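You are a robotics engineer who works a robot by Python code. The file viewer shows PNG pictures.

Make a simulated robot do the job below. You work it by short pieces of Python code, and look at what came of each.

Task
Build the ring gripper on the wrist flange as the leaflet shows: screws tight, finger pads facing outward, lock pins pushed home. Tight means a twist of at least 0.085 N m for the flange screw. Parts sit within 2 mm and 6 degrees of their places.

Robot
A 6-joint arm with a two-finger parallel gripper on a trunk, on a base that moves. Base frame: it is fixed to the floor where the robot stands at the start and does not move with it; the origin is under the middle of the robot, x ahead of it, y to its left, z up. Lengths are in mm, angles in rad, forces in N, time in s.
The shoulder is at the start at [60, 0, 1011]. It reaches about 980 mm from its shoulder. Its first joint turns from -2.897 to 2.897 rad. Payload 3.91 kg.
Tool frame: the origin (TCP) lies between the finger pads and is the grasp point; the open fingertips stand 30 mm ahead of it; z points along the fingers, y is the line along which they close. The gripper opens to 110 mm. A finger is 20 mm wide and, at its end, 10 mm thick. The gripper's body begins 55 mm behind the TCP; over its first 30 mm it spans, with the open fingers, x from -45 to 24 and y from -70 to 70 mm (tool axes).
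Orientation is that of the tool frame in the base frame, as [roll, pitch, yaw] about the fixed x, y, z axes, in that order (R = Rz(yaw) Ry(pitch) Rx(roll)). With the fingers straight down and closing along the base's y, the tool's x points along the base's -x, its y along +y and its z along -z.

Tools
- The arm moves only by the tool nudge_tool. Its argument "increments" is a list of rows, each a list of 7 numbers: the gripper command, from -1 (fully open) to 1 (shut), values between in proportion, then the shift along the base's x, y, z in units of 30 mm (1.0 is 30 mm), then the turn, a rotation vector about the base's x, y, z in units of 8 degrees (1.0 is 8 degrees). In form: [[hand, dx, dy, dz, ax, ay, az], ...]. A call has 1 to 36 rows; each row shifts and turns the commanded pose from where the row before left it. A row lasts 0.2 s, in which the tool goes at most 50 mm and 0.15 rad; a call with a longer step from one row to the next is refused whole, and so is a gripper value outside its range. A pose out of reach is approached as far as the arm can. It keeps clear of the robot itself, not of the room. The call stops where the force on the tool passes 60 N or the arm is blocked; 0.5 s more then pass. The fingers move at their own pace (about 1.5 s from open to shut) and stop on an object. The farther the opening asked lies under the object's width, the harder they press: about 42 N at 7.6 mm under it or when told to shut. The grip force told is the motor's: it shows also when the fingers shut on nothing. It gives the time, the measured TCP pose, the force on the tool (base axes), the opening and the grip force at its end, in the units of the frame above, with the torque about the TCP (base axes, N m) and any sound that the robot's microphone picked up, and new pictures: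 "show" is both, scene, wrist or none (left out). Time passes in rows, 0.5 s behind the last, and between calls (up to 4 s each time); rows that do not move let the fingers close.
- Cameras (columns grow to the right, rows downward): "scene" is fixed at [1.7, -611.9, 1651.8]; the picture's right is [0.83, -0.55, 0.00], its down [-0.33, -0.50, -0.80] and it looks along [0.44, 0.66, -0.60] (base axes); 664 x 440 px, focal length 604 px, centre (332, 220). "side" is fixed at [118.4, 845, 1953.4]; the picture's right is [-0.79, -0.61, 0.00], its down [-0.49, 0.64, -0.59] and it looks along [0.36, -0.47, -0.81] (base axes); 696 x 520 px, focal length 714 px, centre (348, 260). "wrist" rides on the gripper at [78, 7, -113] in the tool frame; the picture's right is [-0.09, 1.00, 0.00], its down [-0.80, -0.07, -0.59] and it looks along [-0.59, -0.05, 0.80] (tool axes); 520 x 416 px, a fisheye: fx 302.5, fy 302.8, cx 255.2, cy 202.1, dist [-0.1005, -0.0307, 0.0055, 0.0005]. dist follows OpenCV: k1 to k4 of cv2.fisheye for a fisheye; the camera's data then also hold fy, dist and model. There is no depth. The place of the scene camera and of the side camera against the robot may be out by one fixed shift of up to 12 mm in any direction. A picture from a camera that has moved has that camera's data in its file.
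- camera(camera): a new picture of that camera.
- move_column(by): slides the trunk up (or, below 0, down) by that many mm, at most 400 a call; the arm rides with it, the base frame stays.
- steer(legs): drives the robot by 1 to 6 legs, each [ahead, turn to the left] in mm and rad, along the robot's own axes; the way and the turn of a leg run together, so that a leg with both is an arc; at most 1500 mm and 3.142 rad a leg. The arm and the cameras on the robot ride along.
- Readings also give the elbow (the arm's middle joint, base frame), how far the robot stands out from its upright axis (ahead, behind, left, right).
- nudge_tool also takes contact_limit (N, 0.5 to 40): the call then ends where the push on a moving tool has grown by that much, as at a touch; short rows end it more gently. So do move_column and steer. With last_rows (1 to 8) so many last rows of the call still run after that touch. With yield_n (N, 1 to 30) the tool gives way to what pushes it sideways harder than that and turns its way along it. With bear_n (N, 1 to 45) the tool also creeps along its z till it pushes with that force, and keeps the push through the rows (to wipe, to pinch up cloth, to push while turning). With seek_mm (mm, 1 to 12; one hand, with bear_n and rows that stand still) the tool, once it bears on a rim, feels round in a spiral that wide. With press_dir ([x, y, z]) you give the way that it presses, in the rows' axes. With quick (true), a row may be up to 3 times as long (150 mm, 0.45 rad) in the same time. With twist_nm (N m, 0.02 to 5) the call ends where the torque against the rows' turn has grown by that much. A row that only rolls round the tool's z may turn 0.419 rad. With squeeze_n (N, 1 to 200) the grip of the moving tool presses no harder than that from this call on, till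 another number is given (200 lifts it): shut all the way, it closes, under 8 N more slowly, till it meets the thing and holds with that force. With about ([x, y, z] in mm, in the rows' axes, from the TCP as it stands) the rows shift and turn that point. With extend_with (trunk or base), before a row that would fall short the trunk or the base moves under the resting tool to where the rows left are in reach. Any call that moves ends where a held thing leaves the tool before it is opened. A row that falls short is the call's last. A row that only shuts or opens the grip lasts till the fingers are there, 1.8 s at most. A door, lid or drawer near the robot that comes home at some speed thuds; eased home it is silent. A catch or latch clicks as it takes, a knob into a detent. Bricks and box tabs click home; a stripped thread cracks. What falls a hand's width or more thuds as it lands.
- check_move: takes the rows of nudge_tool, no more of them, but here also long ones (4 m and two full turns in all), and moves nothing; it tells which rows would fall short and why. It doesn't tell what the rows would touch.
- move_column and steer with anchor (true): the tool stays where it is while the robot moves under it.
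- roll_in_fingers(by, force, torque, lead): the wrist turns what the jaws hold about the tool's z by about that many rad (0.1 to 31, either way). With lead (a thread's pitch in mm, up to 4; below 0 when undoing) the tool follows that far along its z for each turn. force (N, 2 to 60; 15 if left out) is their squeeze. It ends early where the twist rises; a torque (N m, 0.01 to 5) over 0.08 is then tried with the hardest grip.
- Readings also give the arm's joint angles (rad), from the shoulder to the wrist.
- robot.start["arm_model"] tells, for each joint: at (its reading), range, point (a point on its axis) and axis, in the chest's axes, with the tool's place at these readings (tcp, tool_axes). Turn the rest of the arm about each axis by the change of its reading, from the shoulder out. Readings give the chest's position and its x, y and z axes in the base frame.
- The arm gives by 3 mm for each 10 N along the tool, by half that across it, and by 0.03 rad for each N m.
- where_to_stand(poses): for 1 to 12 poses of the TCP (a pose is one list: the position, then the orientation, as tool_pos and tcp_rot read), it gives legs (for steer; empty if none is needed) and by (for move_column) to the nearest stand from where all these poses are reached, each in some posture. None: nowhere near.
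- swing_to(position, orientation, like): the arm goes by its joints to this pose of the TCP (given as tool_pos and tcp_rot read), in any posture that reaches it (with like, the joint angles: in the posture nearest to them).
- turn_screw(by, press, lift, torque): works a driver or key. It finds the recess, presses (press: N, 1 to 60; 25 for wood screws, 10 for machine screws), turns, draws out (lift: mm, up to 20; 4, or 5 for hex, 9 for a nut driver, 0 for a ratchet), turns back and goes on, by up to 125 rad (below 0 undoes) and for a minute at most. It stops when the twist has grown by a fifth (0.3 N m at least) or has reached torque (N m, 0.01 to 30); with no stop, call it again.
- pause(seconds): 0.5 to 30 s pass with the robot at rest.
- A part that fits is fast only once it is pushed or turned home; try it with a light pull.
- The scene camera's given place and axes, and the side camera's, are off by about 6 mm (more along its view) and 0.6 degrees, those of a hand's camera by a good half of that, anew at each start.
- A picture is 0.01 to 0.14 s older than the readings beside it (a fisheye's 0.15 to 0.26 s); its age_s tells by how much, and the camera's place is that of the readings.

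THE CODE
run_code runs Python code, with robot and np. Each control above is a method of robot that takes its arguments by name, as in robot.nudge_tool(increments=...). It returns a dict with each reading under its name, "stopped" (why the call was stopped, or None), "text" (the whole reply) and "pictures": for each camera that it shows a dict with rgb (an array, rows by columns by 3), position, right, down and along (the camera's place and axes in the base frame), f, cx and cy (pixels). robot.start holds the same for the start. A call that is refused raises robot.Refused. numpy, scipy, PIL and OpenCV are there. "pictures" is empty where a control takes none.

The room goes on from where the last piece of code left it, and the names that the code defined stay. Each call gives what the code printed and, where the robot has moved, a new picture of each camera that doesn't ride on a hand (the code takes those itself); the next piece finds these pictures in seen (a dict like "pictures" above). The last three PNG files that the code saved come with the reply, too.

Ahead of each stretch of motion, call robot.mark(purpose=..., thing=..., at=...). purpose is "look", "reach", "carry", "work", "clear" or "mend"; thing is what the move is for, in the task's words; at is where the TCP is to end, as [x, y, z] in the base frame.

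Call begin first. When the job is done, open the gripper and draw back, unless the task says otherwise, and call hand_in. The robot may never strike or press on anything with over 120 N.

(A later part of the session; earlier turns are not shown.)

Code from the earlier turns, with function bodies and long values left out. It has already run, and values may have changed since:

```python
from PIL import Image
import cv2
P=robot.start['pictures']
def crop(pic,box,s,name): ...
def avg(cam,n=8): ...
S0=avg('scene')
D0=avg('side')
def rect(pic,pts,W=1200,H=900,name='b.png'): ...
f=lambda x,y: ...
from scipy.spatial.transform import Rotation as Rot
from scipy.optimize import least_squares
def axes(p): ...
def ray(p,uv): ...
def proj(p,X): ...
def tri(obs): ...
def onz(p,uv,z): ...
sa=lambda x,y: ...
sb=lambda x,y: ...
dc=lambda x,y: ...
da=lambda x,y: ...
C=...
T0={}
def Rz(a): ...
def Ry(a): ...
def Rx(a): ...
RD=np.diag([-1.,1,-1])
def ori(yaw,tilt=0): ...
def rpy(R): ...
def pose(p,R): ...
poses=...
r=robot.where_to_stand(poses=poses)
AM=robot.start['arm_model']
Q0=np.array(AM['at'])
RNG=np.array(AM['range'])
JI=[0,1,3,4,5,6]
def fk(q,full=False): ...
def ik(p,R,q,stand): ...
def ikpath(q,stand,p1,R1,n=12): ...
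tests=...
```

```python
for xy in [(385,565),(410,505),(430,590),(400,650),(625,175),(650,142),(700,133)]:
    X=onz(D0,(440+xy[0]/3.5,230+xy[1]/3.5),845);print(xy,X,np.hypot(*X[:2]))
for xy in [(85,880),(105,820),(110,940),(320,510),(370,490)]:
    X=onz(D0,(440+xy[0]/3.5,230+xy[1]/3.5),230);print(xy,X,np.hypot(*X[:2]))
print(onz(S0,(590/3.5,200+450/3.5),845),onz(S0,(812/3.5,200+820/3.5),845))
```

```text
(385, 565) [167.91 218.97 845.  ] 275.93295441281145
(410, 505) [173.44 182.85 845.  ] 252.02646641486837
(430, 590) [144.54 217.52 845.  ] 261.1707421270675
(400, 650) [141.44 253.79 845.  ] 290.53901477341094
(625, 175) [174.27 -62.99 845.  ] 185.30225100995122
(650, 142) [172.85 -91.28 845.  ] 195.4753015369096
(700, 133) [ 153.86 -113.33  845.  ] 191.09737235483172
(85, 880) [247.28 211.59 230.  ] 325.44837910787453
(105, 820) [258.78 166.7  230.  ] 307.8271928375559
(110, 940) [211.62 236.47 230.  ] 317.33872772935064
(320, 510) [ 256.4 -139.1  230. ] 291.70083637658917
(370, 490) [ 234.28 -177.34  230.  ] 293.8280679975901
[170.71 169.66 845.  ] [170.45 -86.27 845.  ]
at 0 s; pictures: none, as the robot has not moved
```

```python
robot.mark(purpose='reach',thing='dowel pin',at=[254.5,311.4,1115.2])
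r=robot.steer(legs=[[80,1.0],[92,0]],anchor=True)
print(r['text'])
for k,v in r['pictures'].items(): print(k,v['position'])
```

```text
time_s: 10.2
tool_pos: [254.6, 311.2, 1115.5]
tcp_rot: [3.138, -0.001, -3.139]
contact_force: [0.7, 0.5, 1.1]
wrist_torque: [0.01, 0.0, -0.04]
finger_gap: 109.9
grasp_force: 0.0
joint angles: [0.065, -0.475, 0.0, 2.32, 0.003, 1.293, 0.941]
elbow: [36.1, 15.2, 1384.5]
trunk travel left (down, up): [-436.0, 174.0]
robot x, y, heading: [94.9, 84.8, 1.008]
stands out: [342.0, 260.0, 263.0, 263.0]
chest position: [95.6, 82.7, 1010.6]
chest axes: [[0.5326, 0.8464, -0.0001], [-0.8464, 0.5326, 0.0], [0.0, 0.0001, 1.0]]
cut short: leg 2
scene [   1.7 -611.9 1651.8]
at 10 s; pictures: scene, side
```

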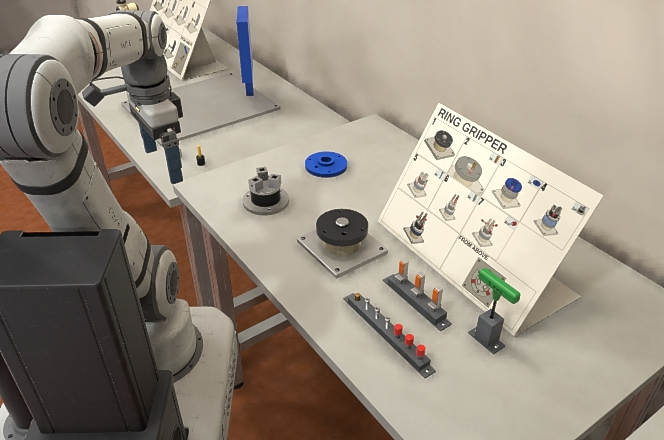

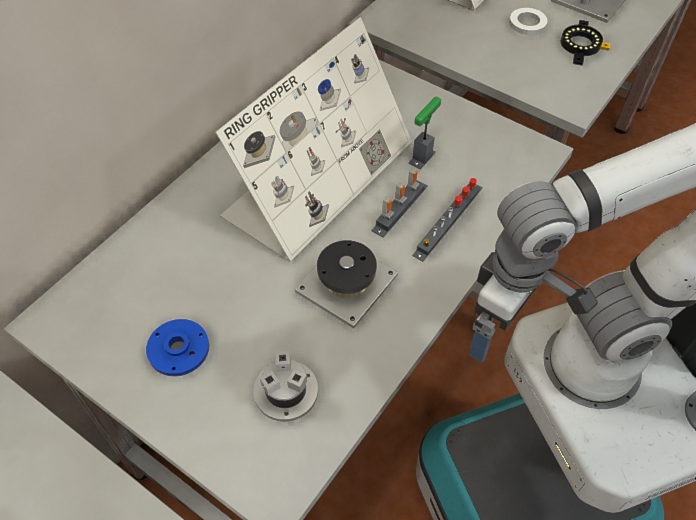

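```python
LAST=r; GRIP=-1.0
def cur():
    return np.array(LAST['tool_pos'],float),Rot.from_euler('xyz',LAST['tcp_rot']).as_matrix()
def g_of(gap): return float(np.clip(1-gap/55,-1,1))
def mkrows(wps,v=35,w=0.13,start=None,g0=None,blend=True,nmin=2):
    """wps: list of (pos,R,grip); smooth timing along the polyline"""
    p0,R0=start or cur(); g0=GRIP if g0 is None else g0
    Ps=[np.array(p0,float)];Rs=[R0];Gs=[g0]
    for p,R,g in wps:
        Ps.append(np.array(p,float));Rs.append(Rs[-1] if R is None else R);Gs.append(Gs[-1] if g is None else g)
    rvs=[Rot.from_matrix(Rs[i+1]@Rs[i].T).as_rotvec() for i in range(len(wps))]
    L=np.array([max(np.linalg.norm(Ps[i+1]-Ps[i])/v,np.linalg.norm(rvs[i])/w,1e-6) for i in range(len(wps))])
    S=np.r_[0,np.cumsum(L)]
    n=nmin
    while True:
        prof=np.minimum(1,np.minimum(np.arange(1,n+1),np.arange(n,0,-1))/2.5)
        if prof.sum()>=S[-1]:break
        n+=1
    s=np.cumsum(prof)/prof.sum()*S[-1];rows=[];pp,RP=Ps[0],Rs[0]
    for x in s:
        i=min(np.searchsorted(S,x-1e-9)-1,len(L)-1);i=max(i,0);t=(x-S[i])/L[i]
        p=Ps[i]+(Ps[i+1]-Ps[i])*t;R=Rot.from_rotvec(rvs[i]*t).as_matrix()@Rs[i]
        rows.append([float(Gs[i+1])]+list(map(float,(p-pp)/30))+list(map(float,np.degrees(Rot.from_matrix(R@RP.T).as_rotvec())/8)))
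        pp,RP=p,R
    return rows
def brief(r):
    skip=('elbow','trunk travel','robot x','stands out','chest axes')
    print(' | '.join(l for l in r['text'].split('\n') if not l.startswith(skip)),'| stopped:',r['stopped'])
def nudge(rows,quiet=False,**kw):
    global LAST,GRIP
    r=robot.nudge_tool(increments=rows,**kw);LAST=r;GRIP=rows[-1][0]
    if not quiet: brief(r)
    return r
def go(wps,v=35,w=0.13,hold=0,nmin=2,**kw):
    rows=mkrows(wps,v,w,nmin=nmin);rows+=[[rows[-1][0],0,0,0,0,0,0]]*hold
    while rows:
        r=nudge(rows[:36],**kw);rows=rows[36:]
        if r['stopped']:break
    return r
def chk(wps):
    p,R=cur();rows=[]
    for p1,R1,g in wps:
        R1=R if R1 is None else R1
        rows.append([GRIP]+list(map(float,(np.array(p1)-p)/30))+list(map(float,np.degrees(Rot.from_matrix(R1@R.T).as_rotvec())/8)));p,R=np.array(p1,float),R1
    print(robot.check_move(increments=rows)['text'])
chk([([500,300,1000],ori(0),None),([750,535,950],ori(0),None),([752,537,840],ori(0),None)])
ST=[95.6,82.7,1010.6,np.degrees(1.009)]
qh,_,_,_=ikpath(np.array(LAST['joint angles']),ST,[560,150,1050],ori(0))
for k,(p,R) in tests.items():
    q,e,m,s=ikpath(qh,ST,p,R);print('  ',k,q[JI],'err %.3f margin %.2f sing %.2f'%(e,m,s))
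```

```text
would fall short: row 1, 2, 3 (row 1: the arm would meet the robot's body; short by 204.0 mm and 0.0 rad; another posture of the arm reaches the last pose; with extend_with the robot looks for a place from which the rows are in reach)
   blue [ 0.44  1.13  0.82 -0.    1.19  0.57] err 0.000 margin 0.65 sing 0.96
   blueup [ 0.44  1.04  0.72 -0.    1.38  0.57] err 0.000 margin 0.63 sing 1.04
   body [ 0.31  0.61  1.81 -0.    0.72  0.18] err 0.000 margin 0.56 sing 0.72
   dowel [ 1.18  0.4   2.26 -0.    0.48  0.88] err 0.000 margin 0.30 sing 0.48
   key [ 1.48  0.64  1.51 -0.    0.98  1.07] err 0.000 margin 0.63 sing 0.96
   pinfar [0.85 0.82 1.24 0.07 1.69 0.11] err 0.000 margin 0.31 sing 1.10
   pinL [ 0.37  0.35  2.08 -0.78  0.94 -0.94] err 0.000 margin 0.49 sing 0.94
   pinR [1.23 0.22 2.28 0.99 0.73 1.05] err 0.000 margin 0.29 sing 0.73
   pinL2 [ 0.37  0.35  2.08 -0.78  0.94  2.21] err 0.000 margin 0.43 sing 0.77
   pinR2 [ 1.23  0.22  2.28  0.99  0.73 -2.09] err 0.000 margin 0.29 sing 0.65
   pick+ [ 1.01  0.61  2.29 -1.44  0.97  2.84] err 0.000 margin 0.16 sing 0.64
   pick- [ 1.83  0.87  1.62  0.57  1.49 -2.73] err 0.000 margin 0.27 sing 0.83
   pick-b [ 1.92  0.78  1.85  0.87  1.25 -2.66] err 0.000 margin 0.34 sing 0.70
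at 10 s; pictures: scene, side
```

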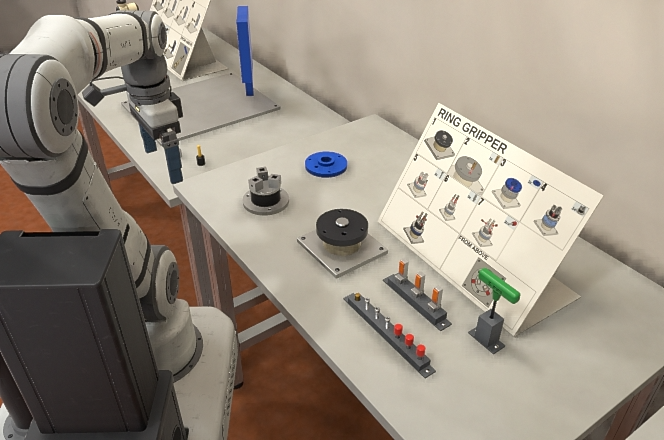

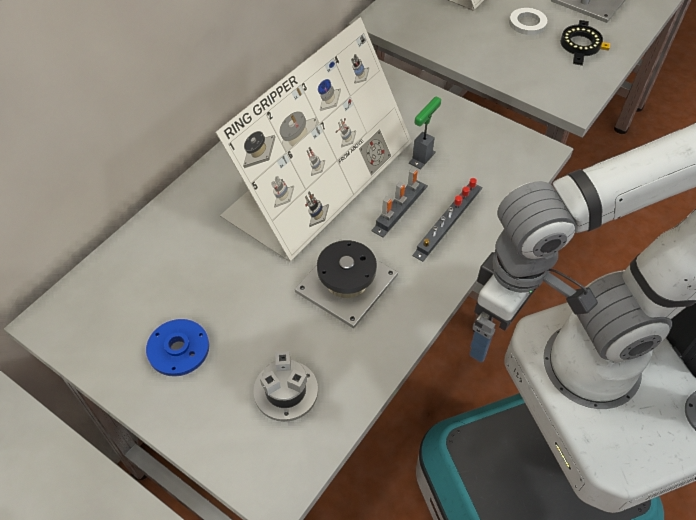

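```python
chk([([350,311,1115],ori(0),None),([520,235,960],ori(0),None),([750,535,950],ori(0),None),([752,537,840],ori(0),None)])
chk([([350,311,1115],ori(0),None),([520,235,960],ori(0),None),([516,68,900],ori(0),None),([516,68,846],ori(0),None)])
chk([([350,311,1115],ori(0),None),([520,235,960],ori(0),None),([516,68,900],ori(-58),None),([516,68,846],ori(-58),None)])
chk([([350,311,1115],ori(0),None),([560,150,1050],ori(0),None),([520,-36,900],ori(-80,-55),None),([520,-36,850],None,None)])
chk([([350,311,1115],ori(0),None),([560,150,1050],ori(0),None),([520,-128,900],ori(80,-55),None),([520,-128,850],None,None)])
chk([([350,311,1115],ori(0),None),([560,150,1050],ori(0),None),([520,-36,900],ori(100,55),None),([520,-36,850],None,None)])
chk([([350,311,1115],ori(0),None),([560,150,1050],ori(0),None),([520,-128,900],ori(-88,55),None),([520,-128,850],None,None)])
for k in ['pinfar','pinL','pinR','pinL2','pinR2']:
    chk([([350,311,1115],ori(0),None),([560,150,1050],ori(0),None),(tests[k][0],tests[k][1],None)])
```

```text
would fall short: row 1, 2, 3, 4 (row 1: the arm would meet the robot's body; short by 27.0 mm and 0.0 rad; another posture of the arm reaches the last pose; with extend_with the robot looks for a place from which the rows are in reach)
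would fall short: row 1, 2, 3, 4 (row 1: the arm would meet the robot's body; short by 27.0 mm and 0.0 rad; another posture of the arm reaches the last pose; with extend_with the robot looks for a place from which the rows are in reach)
would fall short: row 1, 2, 3, 4 (row 1: the arm would meet the robot's body; short by 27.0 mm and 0.0 rad; another posture of the arm reaches the last pose; with extend_with the robot looks for a place from which the rows are in reach)
would fall short: row 1, 2, 3, 4 (row 1: the arm would meet the robot's body; short by 27.0 mm and 0.0 rad; another posture of the arm reaches the last pose; with extend_with the robot looks for a place from which the rows are in reach)
would fall short: row 1, 2, 3 (row 1: the arm would meet the robot's body; short by 27.0 mm and 0.0 rad; another posture of the arm reaches the last pose; with extend_with the robot looks for a place from which the rows are in reach)
would fall short: row 1, 2, 3, 4 (row 1: the arm would meet the robot's body; short by 27.0 mm and 0.0 rad; another posture of the arm reaches the last pose; with extend_with the robot looks for a place from which the rows are in reach)
would fall short: row 1, 2, 3 (row 1: the arm would meet the robot's body; short by 27.0 mm and 0.0 rad; another posture of the arm reaches the last pose; with extend_with the robot looks for a place from which the rows are in reach)
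would fall short: row 1, 2, 3 (row 1: the arm would meet the robot's body; short by 27.0 mm and 0.0 rad; another posture of the arm reaches the last pose; with extend_with the robot looks for a place from which the rows are in reach)
would fall short: row 1, 2, 3 (row 1: the arm would meet the robot's body; short by 27.0 mm and 0.0 rad; another posture of the arm reaches the last pose; with extend_with the robot looks for a place from which the rows are in reach)
would fall short: row 1, 2, 3 (row 1: the arm would meet the robot's body; short by 27.0 mm and 0.0 rad; another posture of the arm reaches the last pose; with extend_with the robot looks for a place from which the rows are in reach)
would fall short: row 1, 2, 3 (row 1: the arm would meet the robot's body; short by 27.0 mm and 0.0 rad; another posture of the arm reaches the last pose; with extend_with the robot looks for a place from which the rows are in reach)
would fall short: row 1, 2, 3 (row 1: the arm would meet the robot's body; short by 27.0 mm and 0.0 rad; another posture of the arm reaches the last pose; with extend_with the robot looks for a place from which the rows are in reach)
at 10 s; pictures: scene, side
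```

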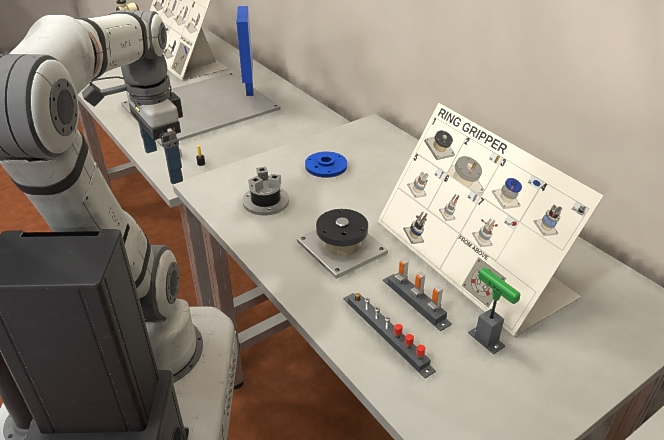

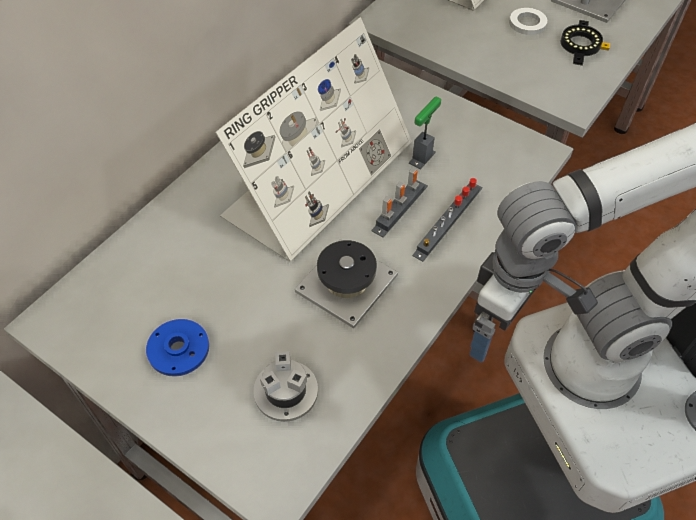

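```python
pre=[([400,320,1085],ori(-50),None),([535,235,965],ori(-88),None)]
chk(pre+[([516,68,900],None,None),([516,68,846],None,None)])
chk(pre+[([750,535,950],ori(0),None),([752,537,840],ori(0),None)])
chk(pre+[([516,68,900],ori(0),None),([516,68,846],ori(0),None)])
pre2=pre+[([560,150,1050],ori(0),None)]
chk(pre2+[([520,-36,900],ori(-80,-55),None),([520,-36,850],None,None)])
chk(pre2+[([520,-128,900],ori(80,-55),None),([520,-128,850],None,None)])
chk(pre2+[([520,-36,900],ori(100,55),None),([520,-36,850],None,None)])
chk(pre2+[([520,-128,900],ori(-88,55),None),([520,-128,850],None,None)])
for k in ['pinfar','pinL','pinR','pinL2','pinR2']:
    chk(pre2+[(tests[k][0],tests[k][1],None)])
```

```text
would fall short: row 1, 2, 3, 4 (row 1: the arm would meet the robot's body; short by 85.0 mm and 0.489 rad; another posture of the arm reaches the last pose; with extend_with the robot looks for a place from which the rows are in reach)
would fall short: row 1, 2, 3, 4 (row 1: the arm would meet the robot's body; short by 85.0 mm and 0.489 rad; another posture of the arm reaches the last pose; with extend_with the robot looks for a place from which the rows are in reach)
would fall short: row 1, 2, 3, 4 (row 1: the arm would meet the robot's body; short by 85.0 mm and 0.489 rad; another posture of the arm reaches the last pose; with extend_with the robot looks for a place from which the rows are in reach)
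would fall short: row 1, 2, 3, 4, 5 (row 1: the arm would meet the robot's body; short by 85.0 mm and 0.489 rad; another posture of the arm reaches the last pose; with extend_with the robot looks for a place from which the rows are in reach)
would fall short: row 1, 2, 3, 4 (row 1: the arm would meet the robot's body; short by 85.0 mm and 0.489 rad; another posture of the arm reaches the last pose; with extend_with the robot looks for a place from which the rows are in reach)
would fall short: row 1, 2, 3, 4, 5 (row 1: the arm would meet the robot's body; short by 85.0 mm and 0.489 rad; another posture of the arm reaches the last pose; with extend_with the robot looks for a place from which the rows are in reach)
would fall short: row 1, 2, 3, 4 (row 1: the arm would meet the robot's body; short by 85.0 mm and 0.489 rad; another posture of the arm reaches the last pose; with extend_with the robot looks for a place from which the rows are in reach)
would fall short: row 1, 2, 3, 4 (row 1: the arm would meet the robot's body; short by 85.0 mm and 0.489 rad; another posture of the arm reaches the last pose; with extend_with the robot looks for a place from which the rows are in reach)
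would fall short: row 1, 2, 3, 4 (row 1: the arm would meet the robot's body; short by 85.0 mm and 0.489 rad; another posture of the arm reaches the last pose; with extend_with the robot looks for a place from which the rows are in reach)
would fall short: row 1, 2, 3, 4 (row 1: the arm would meet the robot's body; short by 85.0 mm and 0.489 rad; another posture of the arm reaches the last pose; with extend_with the robot looks for a place from which the rows are in reach)
would fall short: row 1, 2, 3, 4 (row 1: the arm would meet the robot's body; short by 85.0 mm and 0.489 rad; another posture of the arm reaches the last pose; with extend_with the robot looks for a place from which the rows are in reach)
would fall short: row 1, 2, 3, 4 (row 1: the arm would meet the robot's body; short by 85.0 mm and 0.489 rad; another posture of the arm reaches the last pose; with extend_with the robot looks for a place from which the rows are in reach)
at 10 s; pictures: scene, side
```

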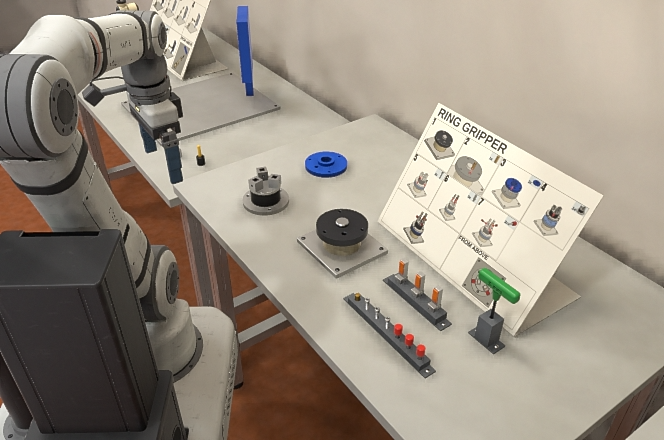

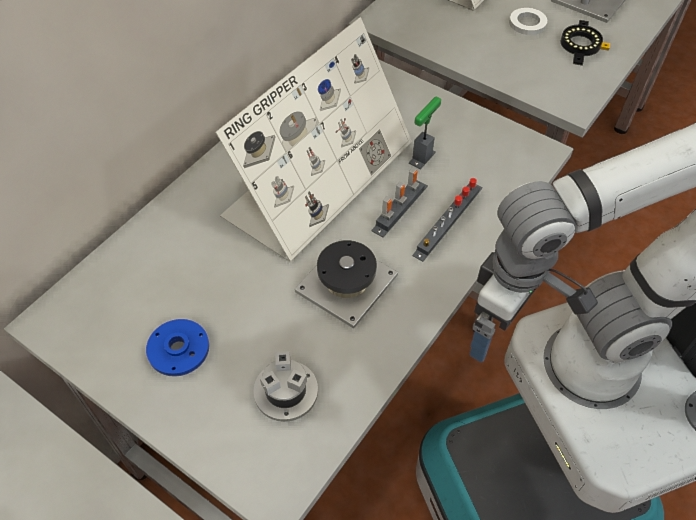

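```python
for wp in ([400,345,1085],[400,370,1085],[380,400,1085]):
    pre=[(wp,ori(-40),None),([535,235,965],ori(-88),None)]
    chk(pre+[([516,68,900],None,None),([516,68,846],None,None)])
```

```text
would fall short: row 1, 2, 3, 4 (row 1: the arm would meet the robot's body; short by 86.0 mm and 0.401 rad; another posture of the arm reaches the last pose; with extend_with the robot looks for a place from which the rows are in reach)
every row is in reach
every row is in reach
at 10 s; pictures: scene, side
```

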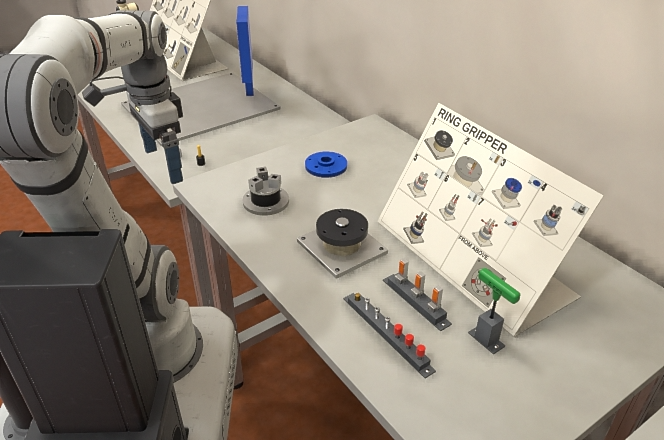

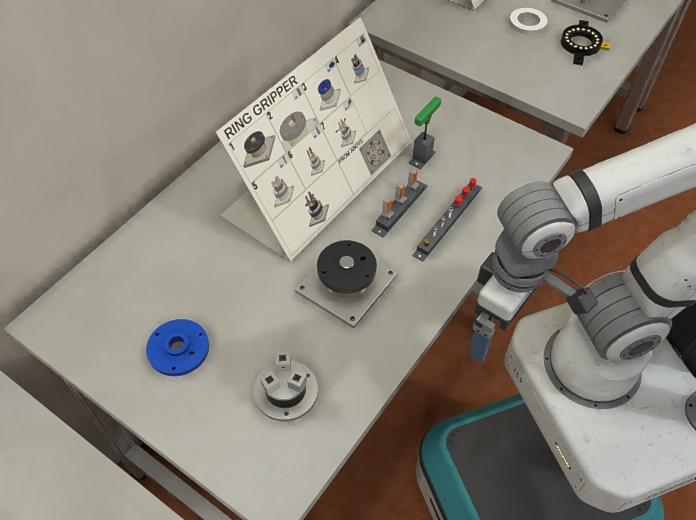

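```python
pre=[([395,385,1085],ori(-15),None),([480,340,1030],ori(-28),None),([530,250,965],ori(-40),None)]
chk(pre+[([750,535,950],ori(0),None),([752,537,840],ori(0),None)])
chk(pre+[([516,68,900],ori(0),None),([516,68,846],ori(0),None)])
pre2=pre+[([560,150,1050],ori(0),None)]
chk(pre2+[([520,-36,900],ori(-80,-55),None),([520,-36,850],None,None)])
chk(pre2+[([520,-128,900],ori(80,-55),None),([520,-128,850],None,None)])
chk(pre2+[([520,-36,900],ori(100,55),None),([520,-36,850],None,None)])
chk(pre2+[([520,-128,900],ori(-88,55),None),([520,-128,850],None,None)])
for k in ['pinfar','pinL','pinR','pinL2','pinR2']:
    chk(pre2+[(tests[k][0],tests[k][1],None)])
W={}
def shot(name,n=6,s=2,save=True):
    p=avg('wrist',n);p['tp'],p['tR']=cur();p['gap']=LAST['finger_gap'];p['q']=np.array(LAST['joint angles']);W[name]=p
    if save: crop(p,(0,0,520,416),s,'w.png')
    return p
robot.mark(purpose='reach',thing='dowel pin',at=[516,68,848])
go([(a,b,g_of(60)) for a,b,c in pre])
p=shot('a1');print(p['tR'].T@(p['position']-p['tp']));print((p['tR'].T@axes(p)).round(4).tolist())
```

```text
every row is in reach
every row is in reach
every row is in reach
every row is in reach
every row is in reach
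every row is in reach
every row is in reach
every row is in reach
every row is in reach
every row is in reach
every row is in reach
time_s: 13.3 | tool_pos: [529.6, 251.5, 963.6] | tcp_rot: [-3.139, 0.001, 2.444] | contact_force: [0.0, -0.5, -0.2] | wrist_torque: [0.0, 0.02, -0.02] | finger_gap: 59.9 | grasp_force: 0.2 | joint angles: [0.724, 0.215, 0.0, 2.107, -0.002, 0.82, 0.984] | joints allow a turn about the tool's z of: [1.92, -4.014] | chest position: [95.5, 82.6, 1010.6] | stopped: None
[  77.34    6.81 -113.1 ]
[[-0.0901, -0.8012, -0.5916], [0.9959, -0.0749, -0.0504], [-0.0038, -0.5937, 0.8046]]
at 13 s; pictures: scene, side, w.png
```

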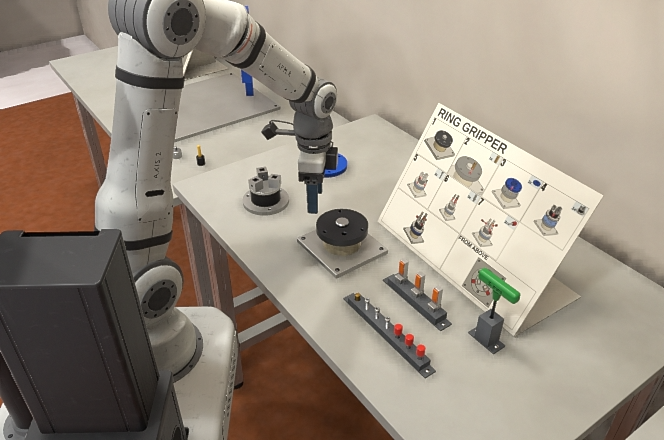

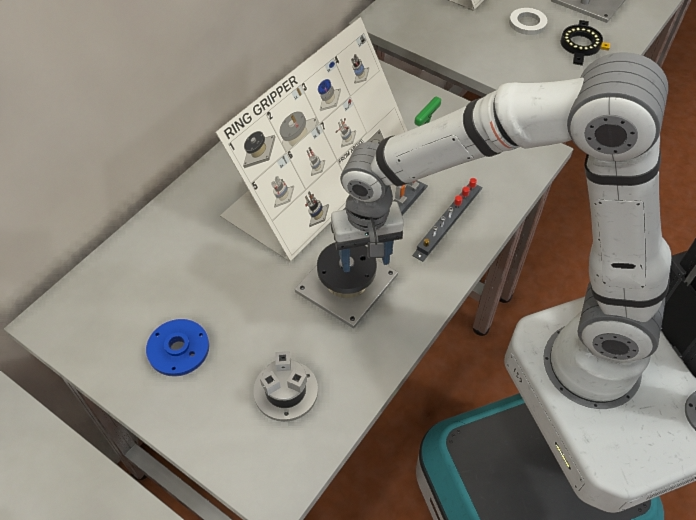

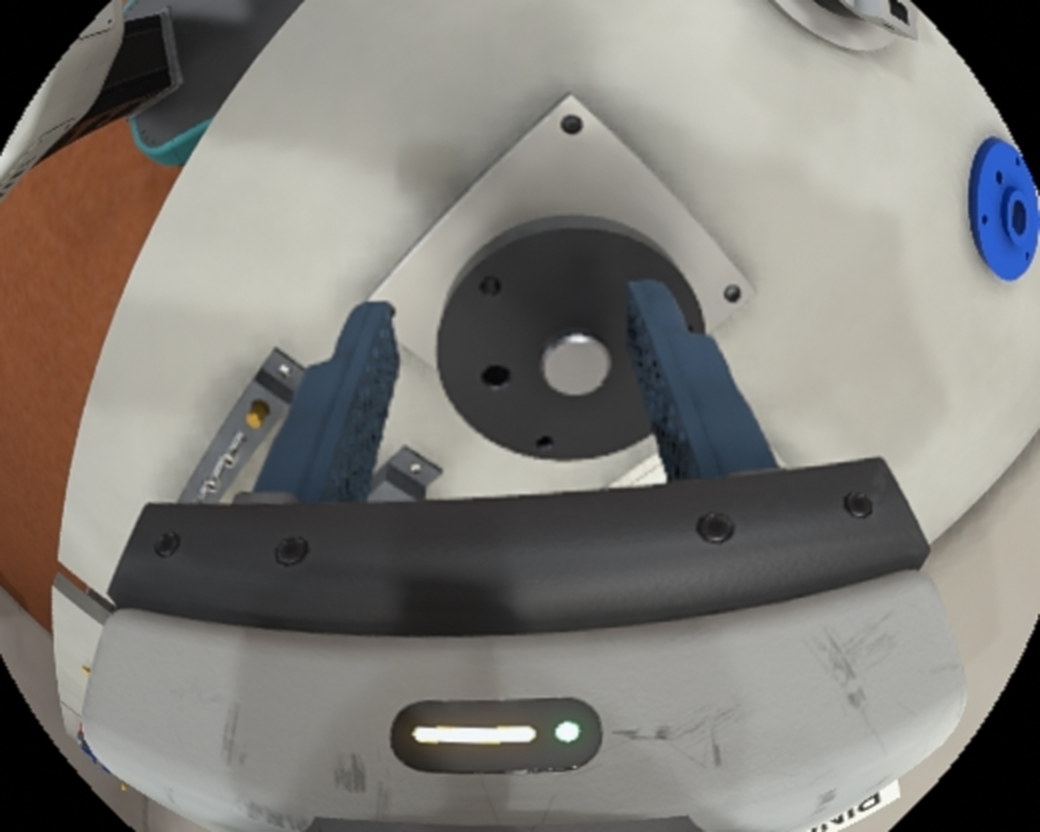

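```python
def ortho(p,c,half,z,s=8):
    n=int(2*half*s);g=(np.arange(n)+.5)/s-half
    X=np.zeros((n,n,3));X[...,0]=c[0]-g[:,None];X[...,1]=c[1]-g[None,:];X[...,2]=z   # up=+x, left=+y
    uv=proj(p,X).astype(np.float32)
    if p.get('model')!='fisheye': uv-=.5
    return cv2.remap(p['rgb'],uv[...,0],uv[...,1],cv2.INTER_CUBIC)
def samp(p,X):
    uv=proj(p,X).astype(np.float32)
    if p.get('model')!='fisheye': uv-=.5
    from scipy.ndimage import map_coordinates
    return np.stack([map_coordinates(p['rgb'][...,c].astype(float),[uv[...,1],uv[...,0]],order=3,mode='nearest') for c in range(3)],-1)
def fitcirc(p,c,r,z,dr=1.5,ang=None,it=3,fixr=False,verbose=False):
    c=np.array(c[:2],float);a=np.radians(np.arange(0,360,6) if ang is None else np.array(ang));u=np.stack([np.cos(a),np.sin(a)],1)
    for k in range(it):
        t=np.linspace(-dr,dr,41);X=np.zeros((len(a),len(t),3));X[...,:2]=c+u[:,None,:]*(r+t)[None,:,None];X[...,2]=z
        I=samp(p,X);G=np.linalg.norm(np.gradient(I,axis=1),axis=2);j=G[:,1:-1].argmax(1)+1;gm=G[np.arange(len(a)),j]
        pts=c+u*(r+t[j])[:,None];wt=np.minimum(1,gm/np.median(gm))
        if fixr:
            s=least_squares(lambda x:wt*(np.linalg.norm(pts-x,axis=1)-r),c,loss='cauchy',f_scale=.2);c=s.x
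        else:
            s=least_squares(lambda x:wt*(np.linalg.norm(pts-x[:2],axis=1)-x[2]),np.r_[c,r],loss='cauchy',f_scale=.2);c,r=s.x[:2],s.x[2]
    return np.r_[c,z],r,np.median(np.abs(s.fun))
p=W['a1']
for k,uv,z,rr in [('fB',(490,286),865,3.3),('fC',(544,441),865,3.3),('fD',(496,375),865,5),('boss',(576,364),873,12),('pl1',(571,124),811,4),('pl4',(732,293),811,4)]:
    X=onz(p,np.array(uv)/2-.5,z);print(k,X,fitcirc(p,X,rr,z),T0.get(k))
print(onz(p,np.array((256,415))/2-.5,825))
go([([520,130,925],ori(-75),g_of(30)),([516,85,895],ori(-88),g_of(30))])
p=shot('a2');print(p['tR'].T@(p['position']-p['tp']));print((p['tR'].T@axes(p)).round(4).tolist())
```

```text
fB [539.28 230.62 865.  ] (array([539.43, 230.6 , 865.  ]), np.float64(4.267213043014763), np.float64(0.15277323028080225)) [544.52 229.14 865.12]
fC [610.3  192.03 865.  ] (array([610.6 , 192.69, 865.  ]), np.float64(2.5005621312607067), np.float64(0.1865107952854432)) [614.95 191.96 864.68]
fD [569.72 202.56 865.  ] (array([569.93, 202.27, 865.  ]), np.float64(5.161040469003845), np.float64(0.16256932582146782)) [575.1  201.53 864.84]
boss [585.15 232.96 873.  ] (array([585.91, 232.41, 873.  ]), np.float64(14.181406801589226), np.float64(0.21862640890464924)) [590.46 230.25 872.75]
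pl1 [523.7  295.31 811.  ] (array([524.14, 295.38, 811.  ]), np.float64(4.749003027144336), np.float64(0.07461772633200114)) [529.42 292.45 811.4 ]
pl4 [643.61 298.6  811.  ] (array([643.99, 298.6 , 811.  ]), np.float64(4.909309726209874), np.float64(0.14954348954372687)) None
[507.96  67.49 825.  ]
time_s: 15.7 | tool_pos: [514.7, 84.2, 895.6] | tcp_rot: [3.139, -0.008, 1.606] | contact_force: [-0.5, -0.4, -0.4] | wrist_torque: [-0.03, 0.02, 0.0] | finger_gap: 30.0 | grasp_force: 0.1 | joint angles: [1.143, 0.288, 0.0, 2.253, 0.012, 0.599, 1.393] | joints allow a turn about the tool's z of: [1.571, -4.363] | chest position: [95.4, 82.3, 1010.6] | stopped: None
[  76.93    6.07 -110.97]
[[-0.0888, -0.7994, -0.5941], [0.996, -0.0713, -0.0529], [-0.0, -0.5965, 0.8026]]
at 16 s; pictures: scene, side, w.png
```

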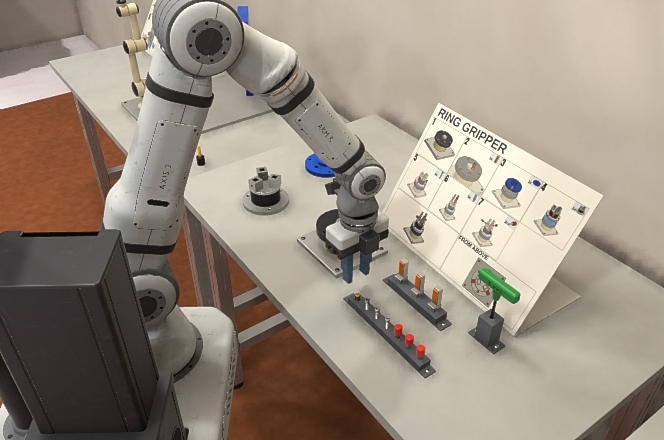

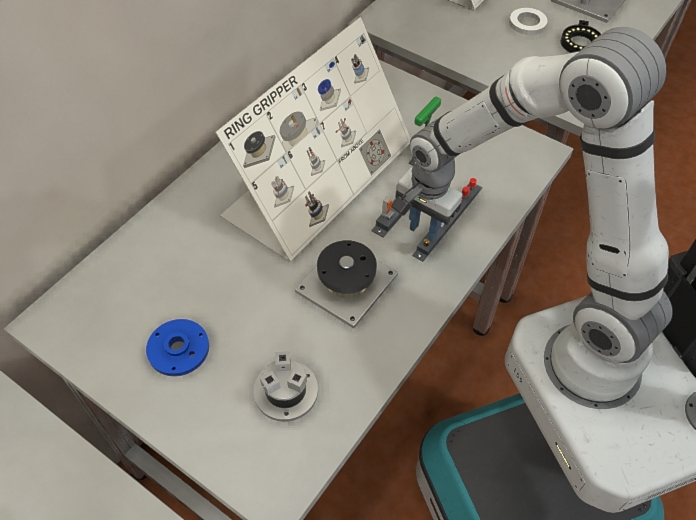

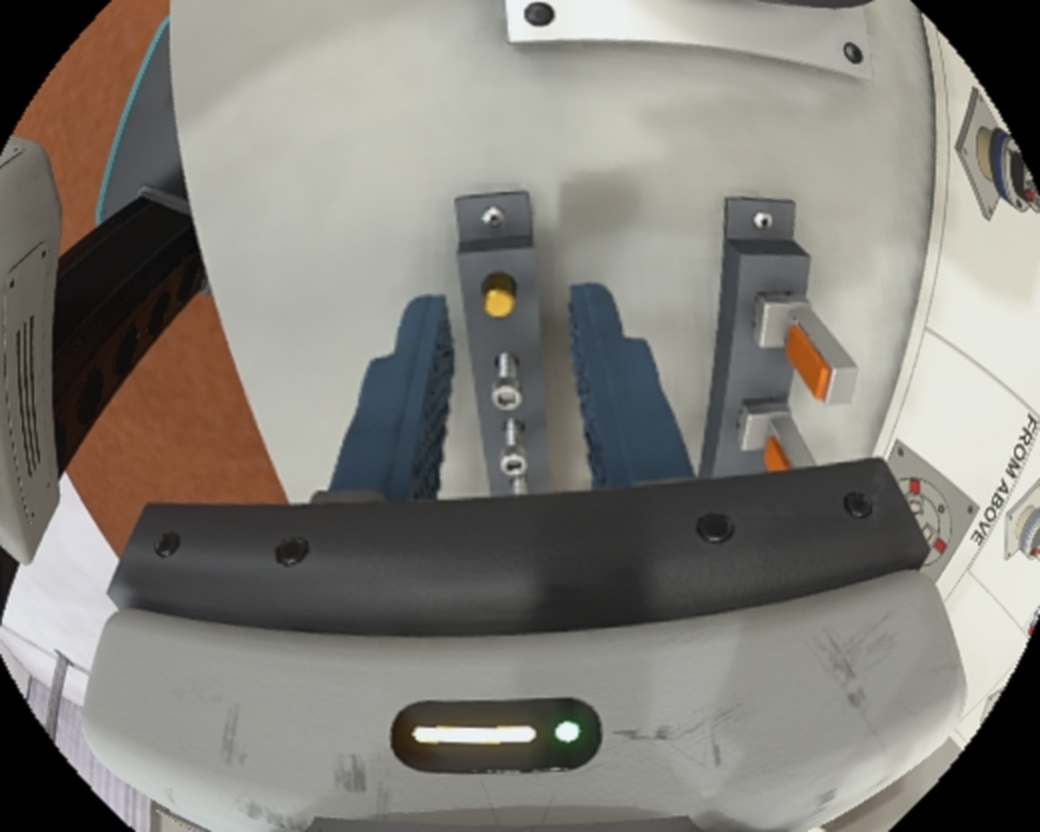

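```python
print(LAST['tool_pos'],LAST['tcp_rot'],LAST['joint angles'],LAST['chest axes'],LAST['robot x, y, heading'])
c=robot.camera(camera='wrist');print({k:v for k,v in c.items() if k!='pictures'})
for k in W:
    p=W[k];P_,R_=fk(p['q']);H=Rz(np.degrees(1.009))
    P_=H@P_+[95.5,82.5,1010.6];R_=H@R_
    print(k,p['tp'],P_,np.round(Rot.from_matrix(R_@p['tR'].T).as_rotvec()*1000,1),R_.T@(p['position']-P_),p['position'])
    print((R_.T@axes(p)).round(4).tolist())
MR0=np.array([[-0.0875,-0.8008,-0.5925],[0.9961,-0.0715,-0.0510],[-0.0012,-0.5947,0.804]]);U,_,V=np.linalg.svd(MR0);MR0=U@V
MP0=np.array([78.,6.6,-112.7])
def toolcam(p,MP=None,MR=None):
    MP=MPc if MP is None else MP; MR=MRc if MR is None else MR
    q=dict(p);q['position']=MP;q['right'],q['down'],q['along']=MR.T;return q
MPc,MRc=MP0.copy(),MR0.copy()
def over(p,box,s,segs=(),pts=(),name='a.png',gam=1.0):
    a=(255*(np.asarray(p['rgb'])/255.)**gam).astype(np.uint8)
    im=np.array(Image.fromarray(a).crop(box).resize((int((box[2]-box[0])*s),int((box[3]-box[1])*s)),Image.BICUBIC))
    off=.5 if p.get('model')=='fisheye' else 0
    f=lambda X:((proj(p,X)+off-box[:2])*s-.5)
    for sg in segs:
        cv2.polylines(im,[np.int32(f(np.array(sg,float))*16)],False,(0,255,0),1,cv2.LINE_AA,4)
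    for X in pts:
        cv2.circle(im,tuple(int(v) for v in f(np.array(X,float))*16),32,(255,0,255),-1,cv2.LINE_AA,4)
    if name: Image.fromarray(im).save(name)
    return im
def fsegs(gap):
    return [[[10,s*gap/2,-10],[10,s*gap/2,30],[-10,s*gap/2,30],[-10,s*gap/2,-10]] for s in(1,-1)]+[[[10,s*gap/2,30],[10,s*(gap/2+10),30]] for s in (1,-1)]
over(toolcam(W['a2']),(170,120,350,260),6,fsegs(30),name='a.png',gam=.6)
over(toolcam(W['a1']),(130,120,390,260),4.5,fsegs(60),name='b.png',gam=.6)
crop(W['a2'],(340,90,450,245),7,'c.png')
```

```text
[514.7, 84.2, 895.6] [3.139, -0.008, 1.606] [1.143, 0.288, 0.0, 2.253, 0.012, 0.599, 1.393] [[0.5325, 0.8464, -0.0001], [-0.8464, 0.5325, 0.0], [0.0001, 0.0001, 1.0]] [94.6, 84.4, 1.008]
{'stopped': None, 'text': 'taken', 'taken': ''}
a1 [529.6 251.5 963.6] [529.07 250.55 963.59] [ 1.2 -1.  -0. ] [  77.55    8.05 -113.1 ] [ 474.8  306.7 1076.6]
[[-0.09, -0.8012, -0.5916], [0.9959, -0.0739, -0.0516], [-0.0022, -0.5938, 0.8045]]
a2 [514.7  84.2 895.6] [514.57  82.42 894.66] [-1.5 -0.3 -1.3] [  78.55    6.18 -112.01] [ 517.8  160.4 1007.2]
[[-0.0875, -0.8004, -0.593], [0.9961, -0.0701, -0.0523], [0.0004, -0.5953, 0.8035]]
at 16 s; pictures: a.png, b.png, c.png
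```

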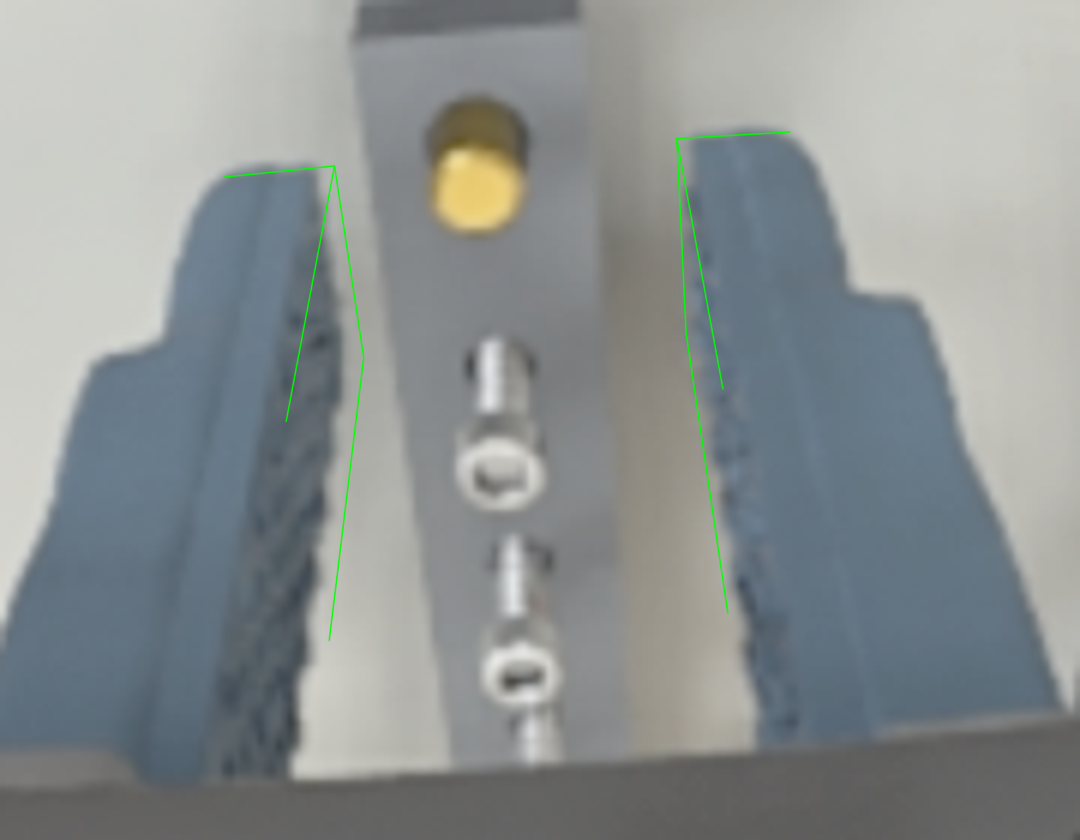

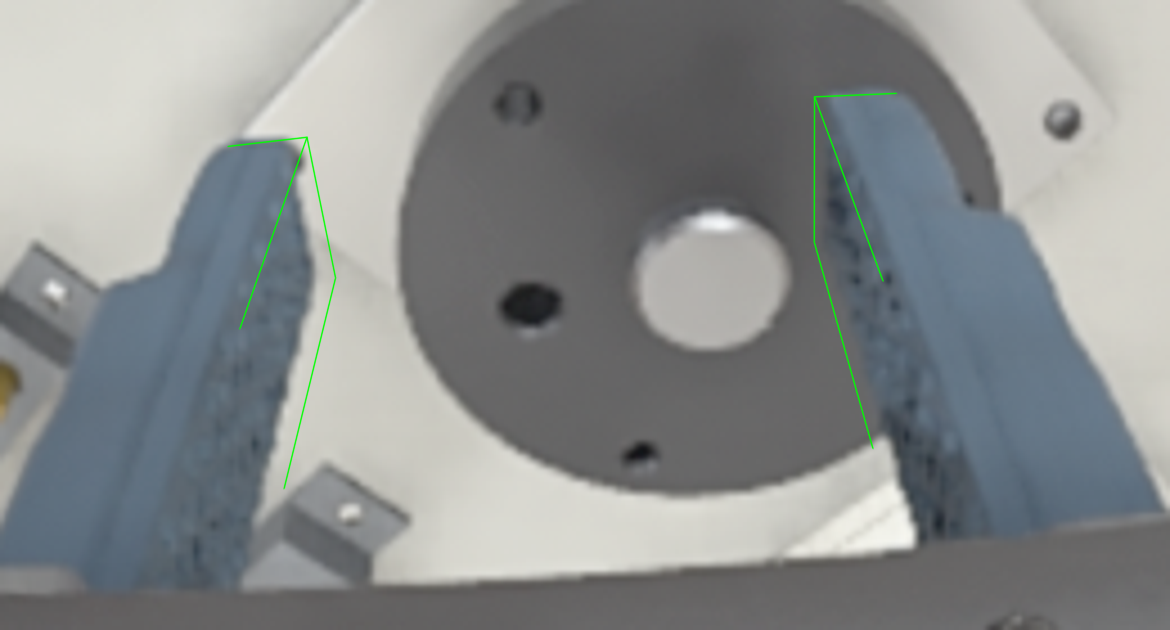

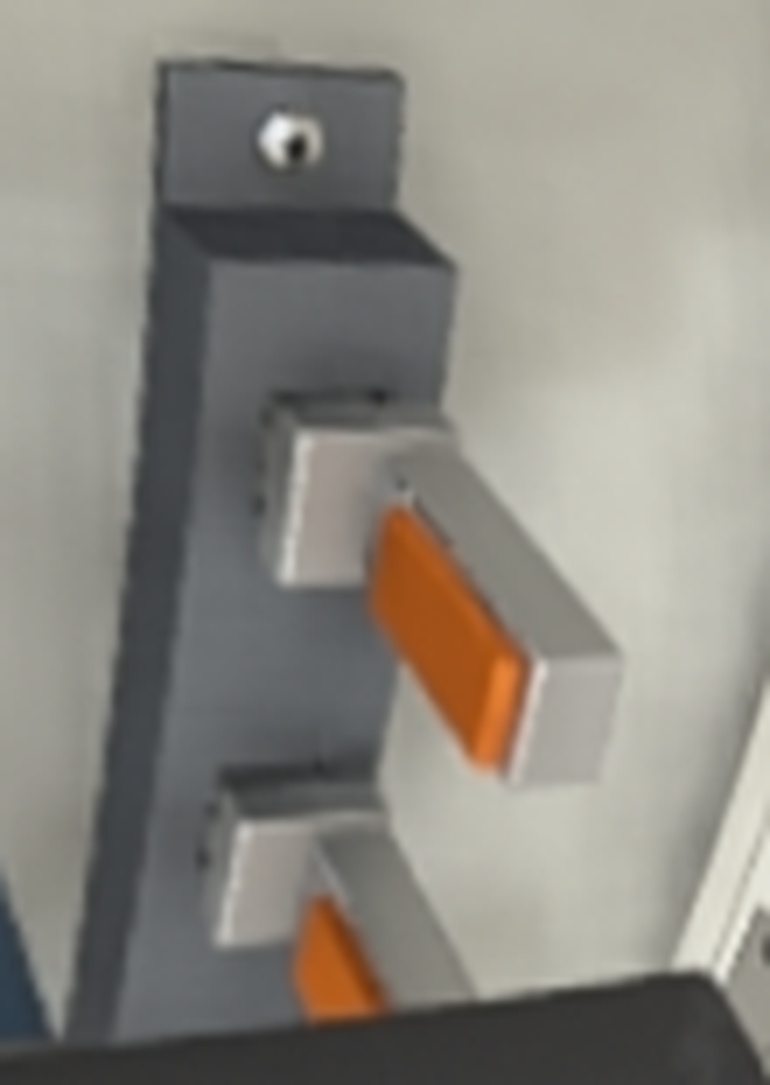

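```python
W['a0']=dict(P['wrist']);W['a0'].update(tp=np.array(robot.start['tool_pos']),tR=Rot.from_euler('xyz',robot.start['tcp_rot']).as_matrix(),gap=109.9,q=np.array(robot.start['joint angles']))
def tiles(items,h=20,s=9,name='a.png',cols=3,gam=.7):
    ims=[]
    for p,uv in items:
        u,v=int(round(uv[0])),int(round(uv[1]))
        a=(255*(np.asarray(p['rgb'])/255.)**gam).astype(np.uint8)
        im=np.array(Image.fromarray(a).crop((u-h,v-h,u+h,v+h)).resize((2*h*s,2*h*s),Image.BICUBIC))
        off=.5 if p.get('model')=='fisheye' else 0
        x=(uv[0]+off-(u-h))*s;y=(uv[1]+off-(v-h))*s
        cv2.drawMarker(im,(int(x),int(y)),(255,0,255),cv2.MARKER_CROSS,14,1)
        im[0]=0;im[:,0]=0;ims.append(im)
    while len(ims)%cols: ims.append(ims[0]*0)
    Image.fromarray(np.vstack([np.hstack(ims[i:i+cols]) for i in range(0,len(ims),cols)])).save(name)
# fingers rectified onto the plane x=10 (tool), left one mirrored
def fing_rect(p,sg,s=12):
    y=(np.arange(26*s)+.5)/s-4;z=36-(np.arange(44*s)+.5)/s
    X=np.zeros((len(z),len(y),3));X[...,0]=10;X[...,1]=sg*(p['gap']/2+y[None]);X[...,2]=z[:,None]
    uv=proj(toolcam(p),X).astype(np.float32);im=cv2.remap(np.asarray(p['rgb']),uv[...,0],uv[...,1],cv2.INTER_CUBIC)
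    im=(255*(im/255.)**.6).astype(np.uint8)
    im[:,4*s]=(0,255,0);im[:,14*s]=(0,255,0);im[6*s]=(0,255,0);im[36*s]=(0,255,0)
    return im
Image.fromarray(np.vstack([np.hstack([fing_rect(W[k],sg) for k in ('a0','a1','a2')]) for sg in (-1,1)])).save('a.png')
```

```text
at 16 s; pictures: a.png
```

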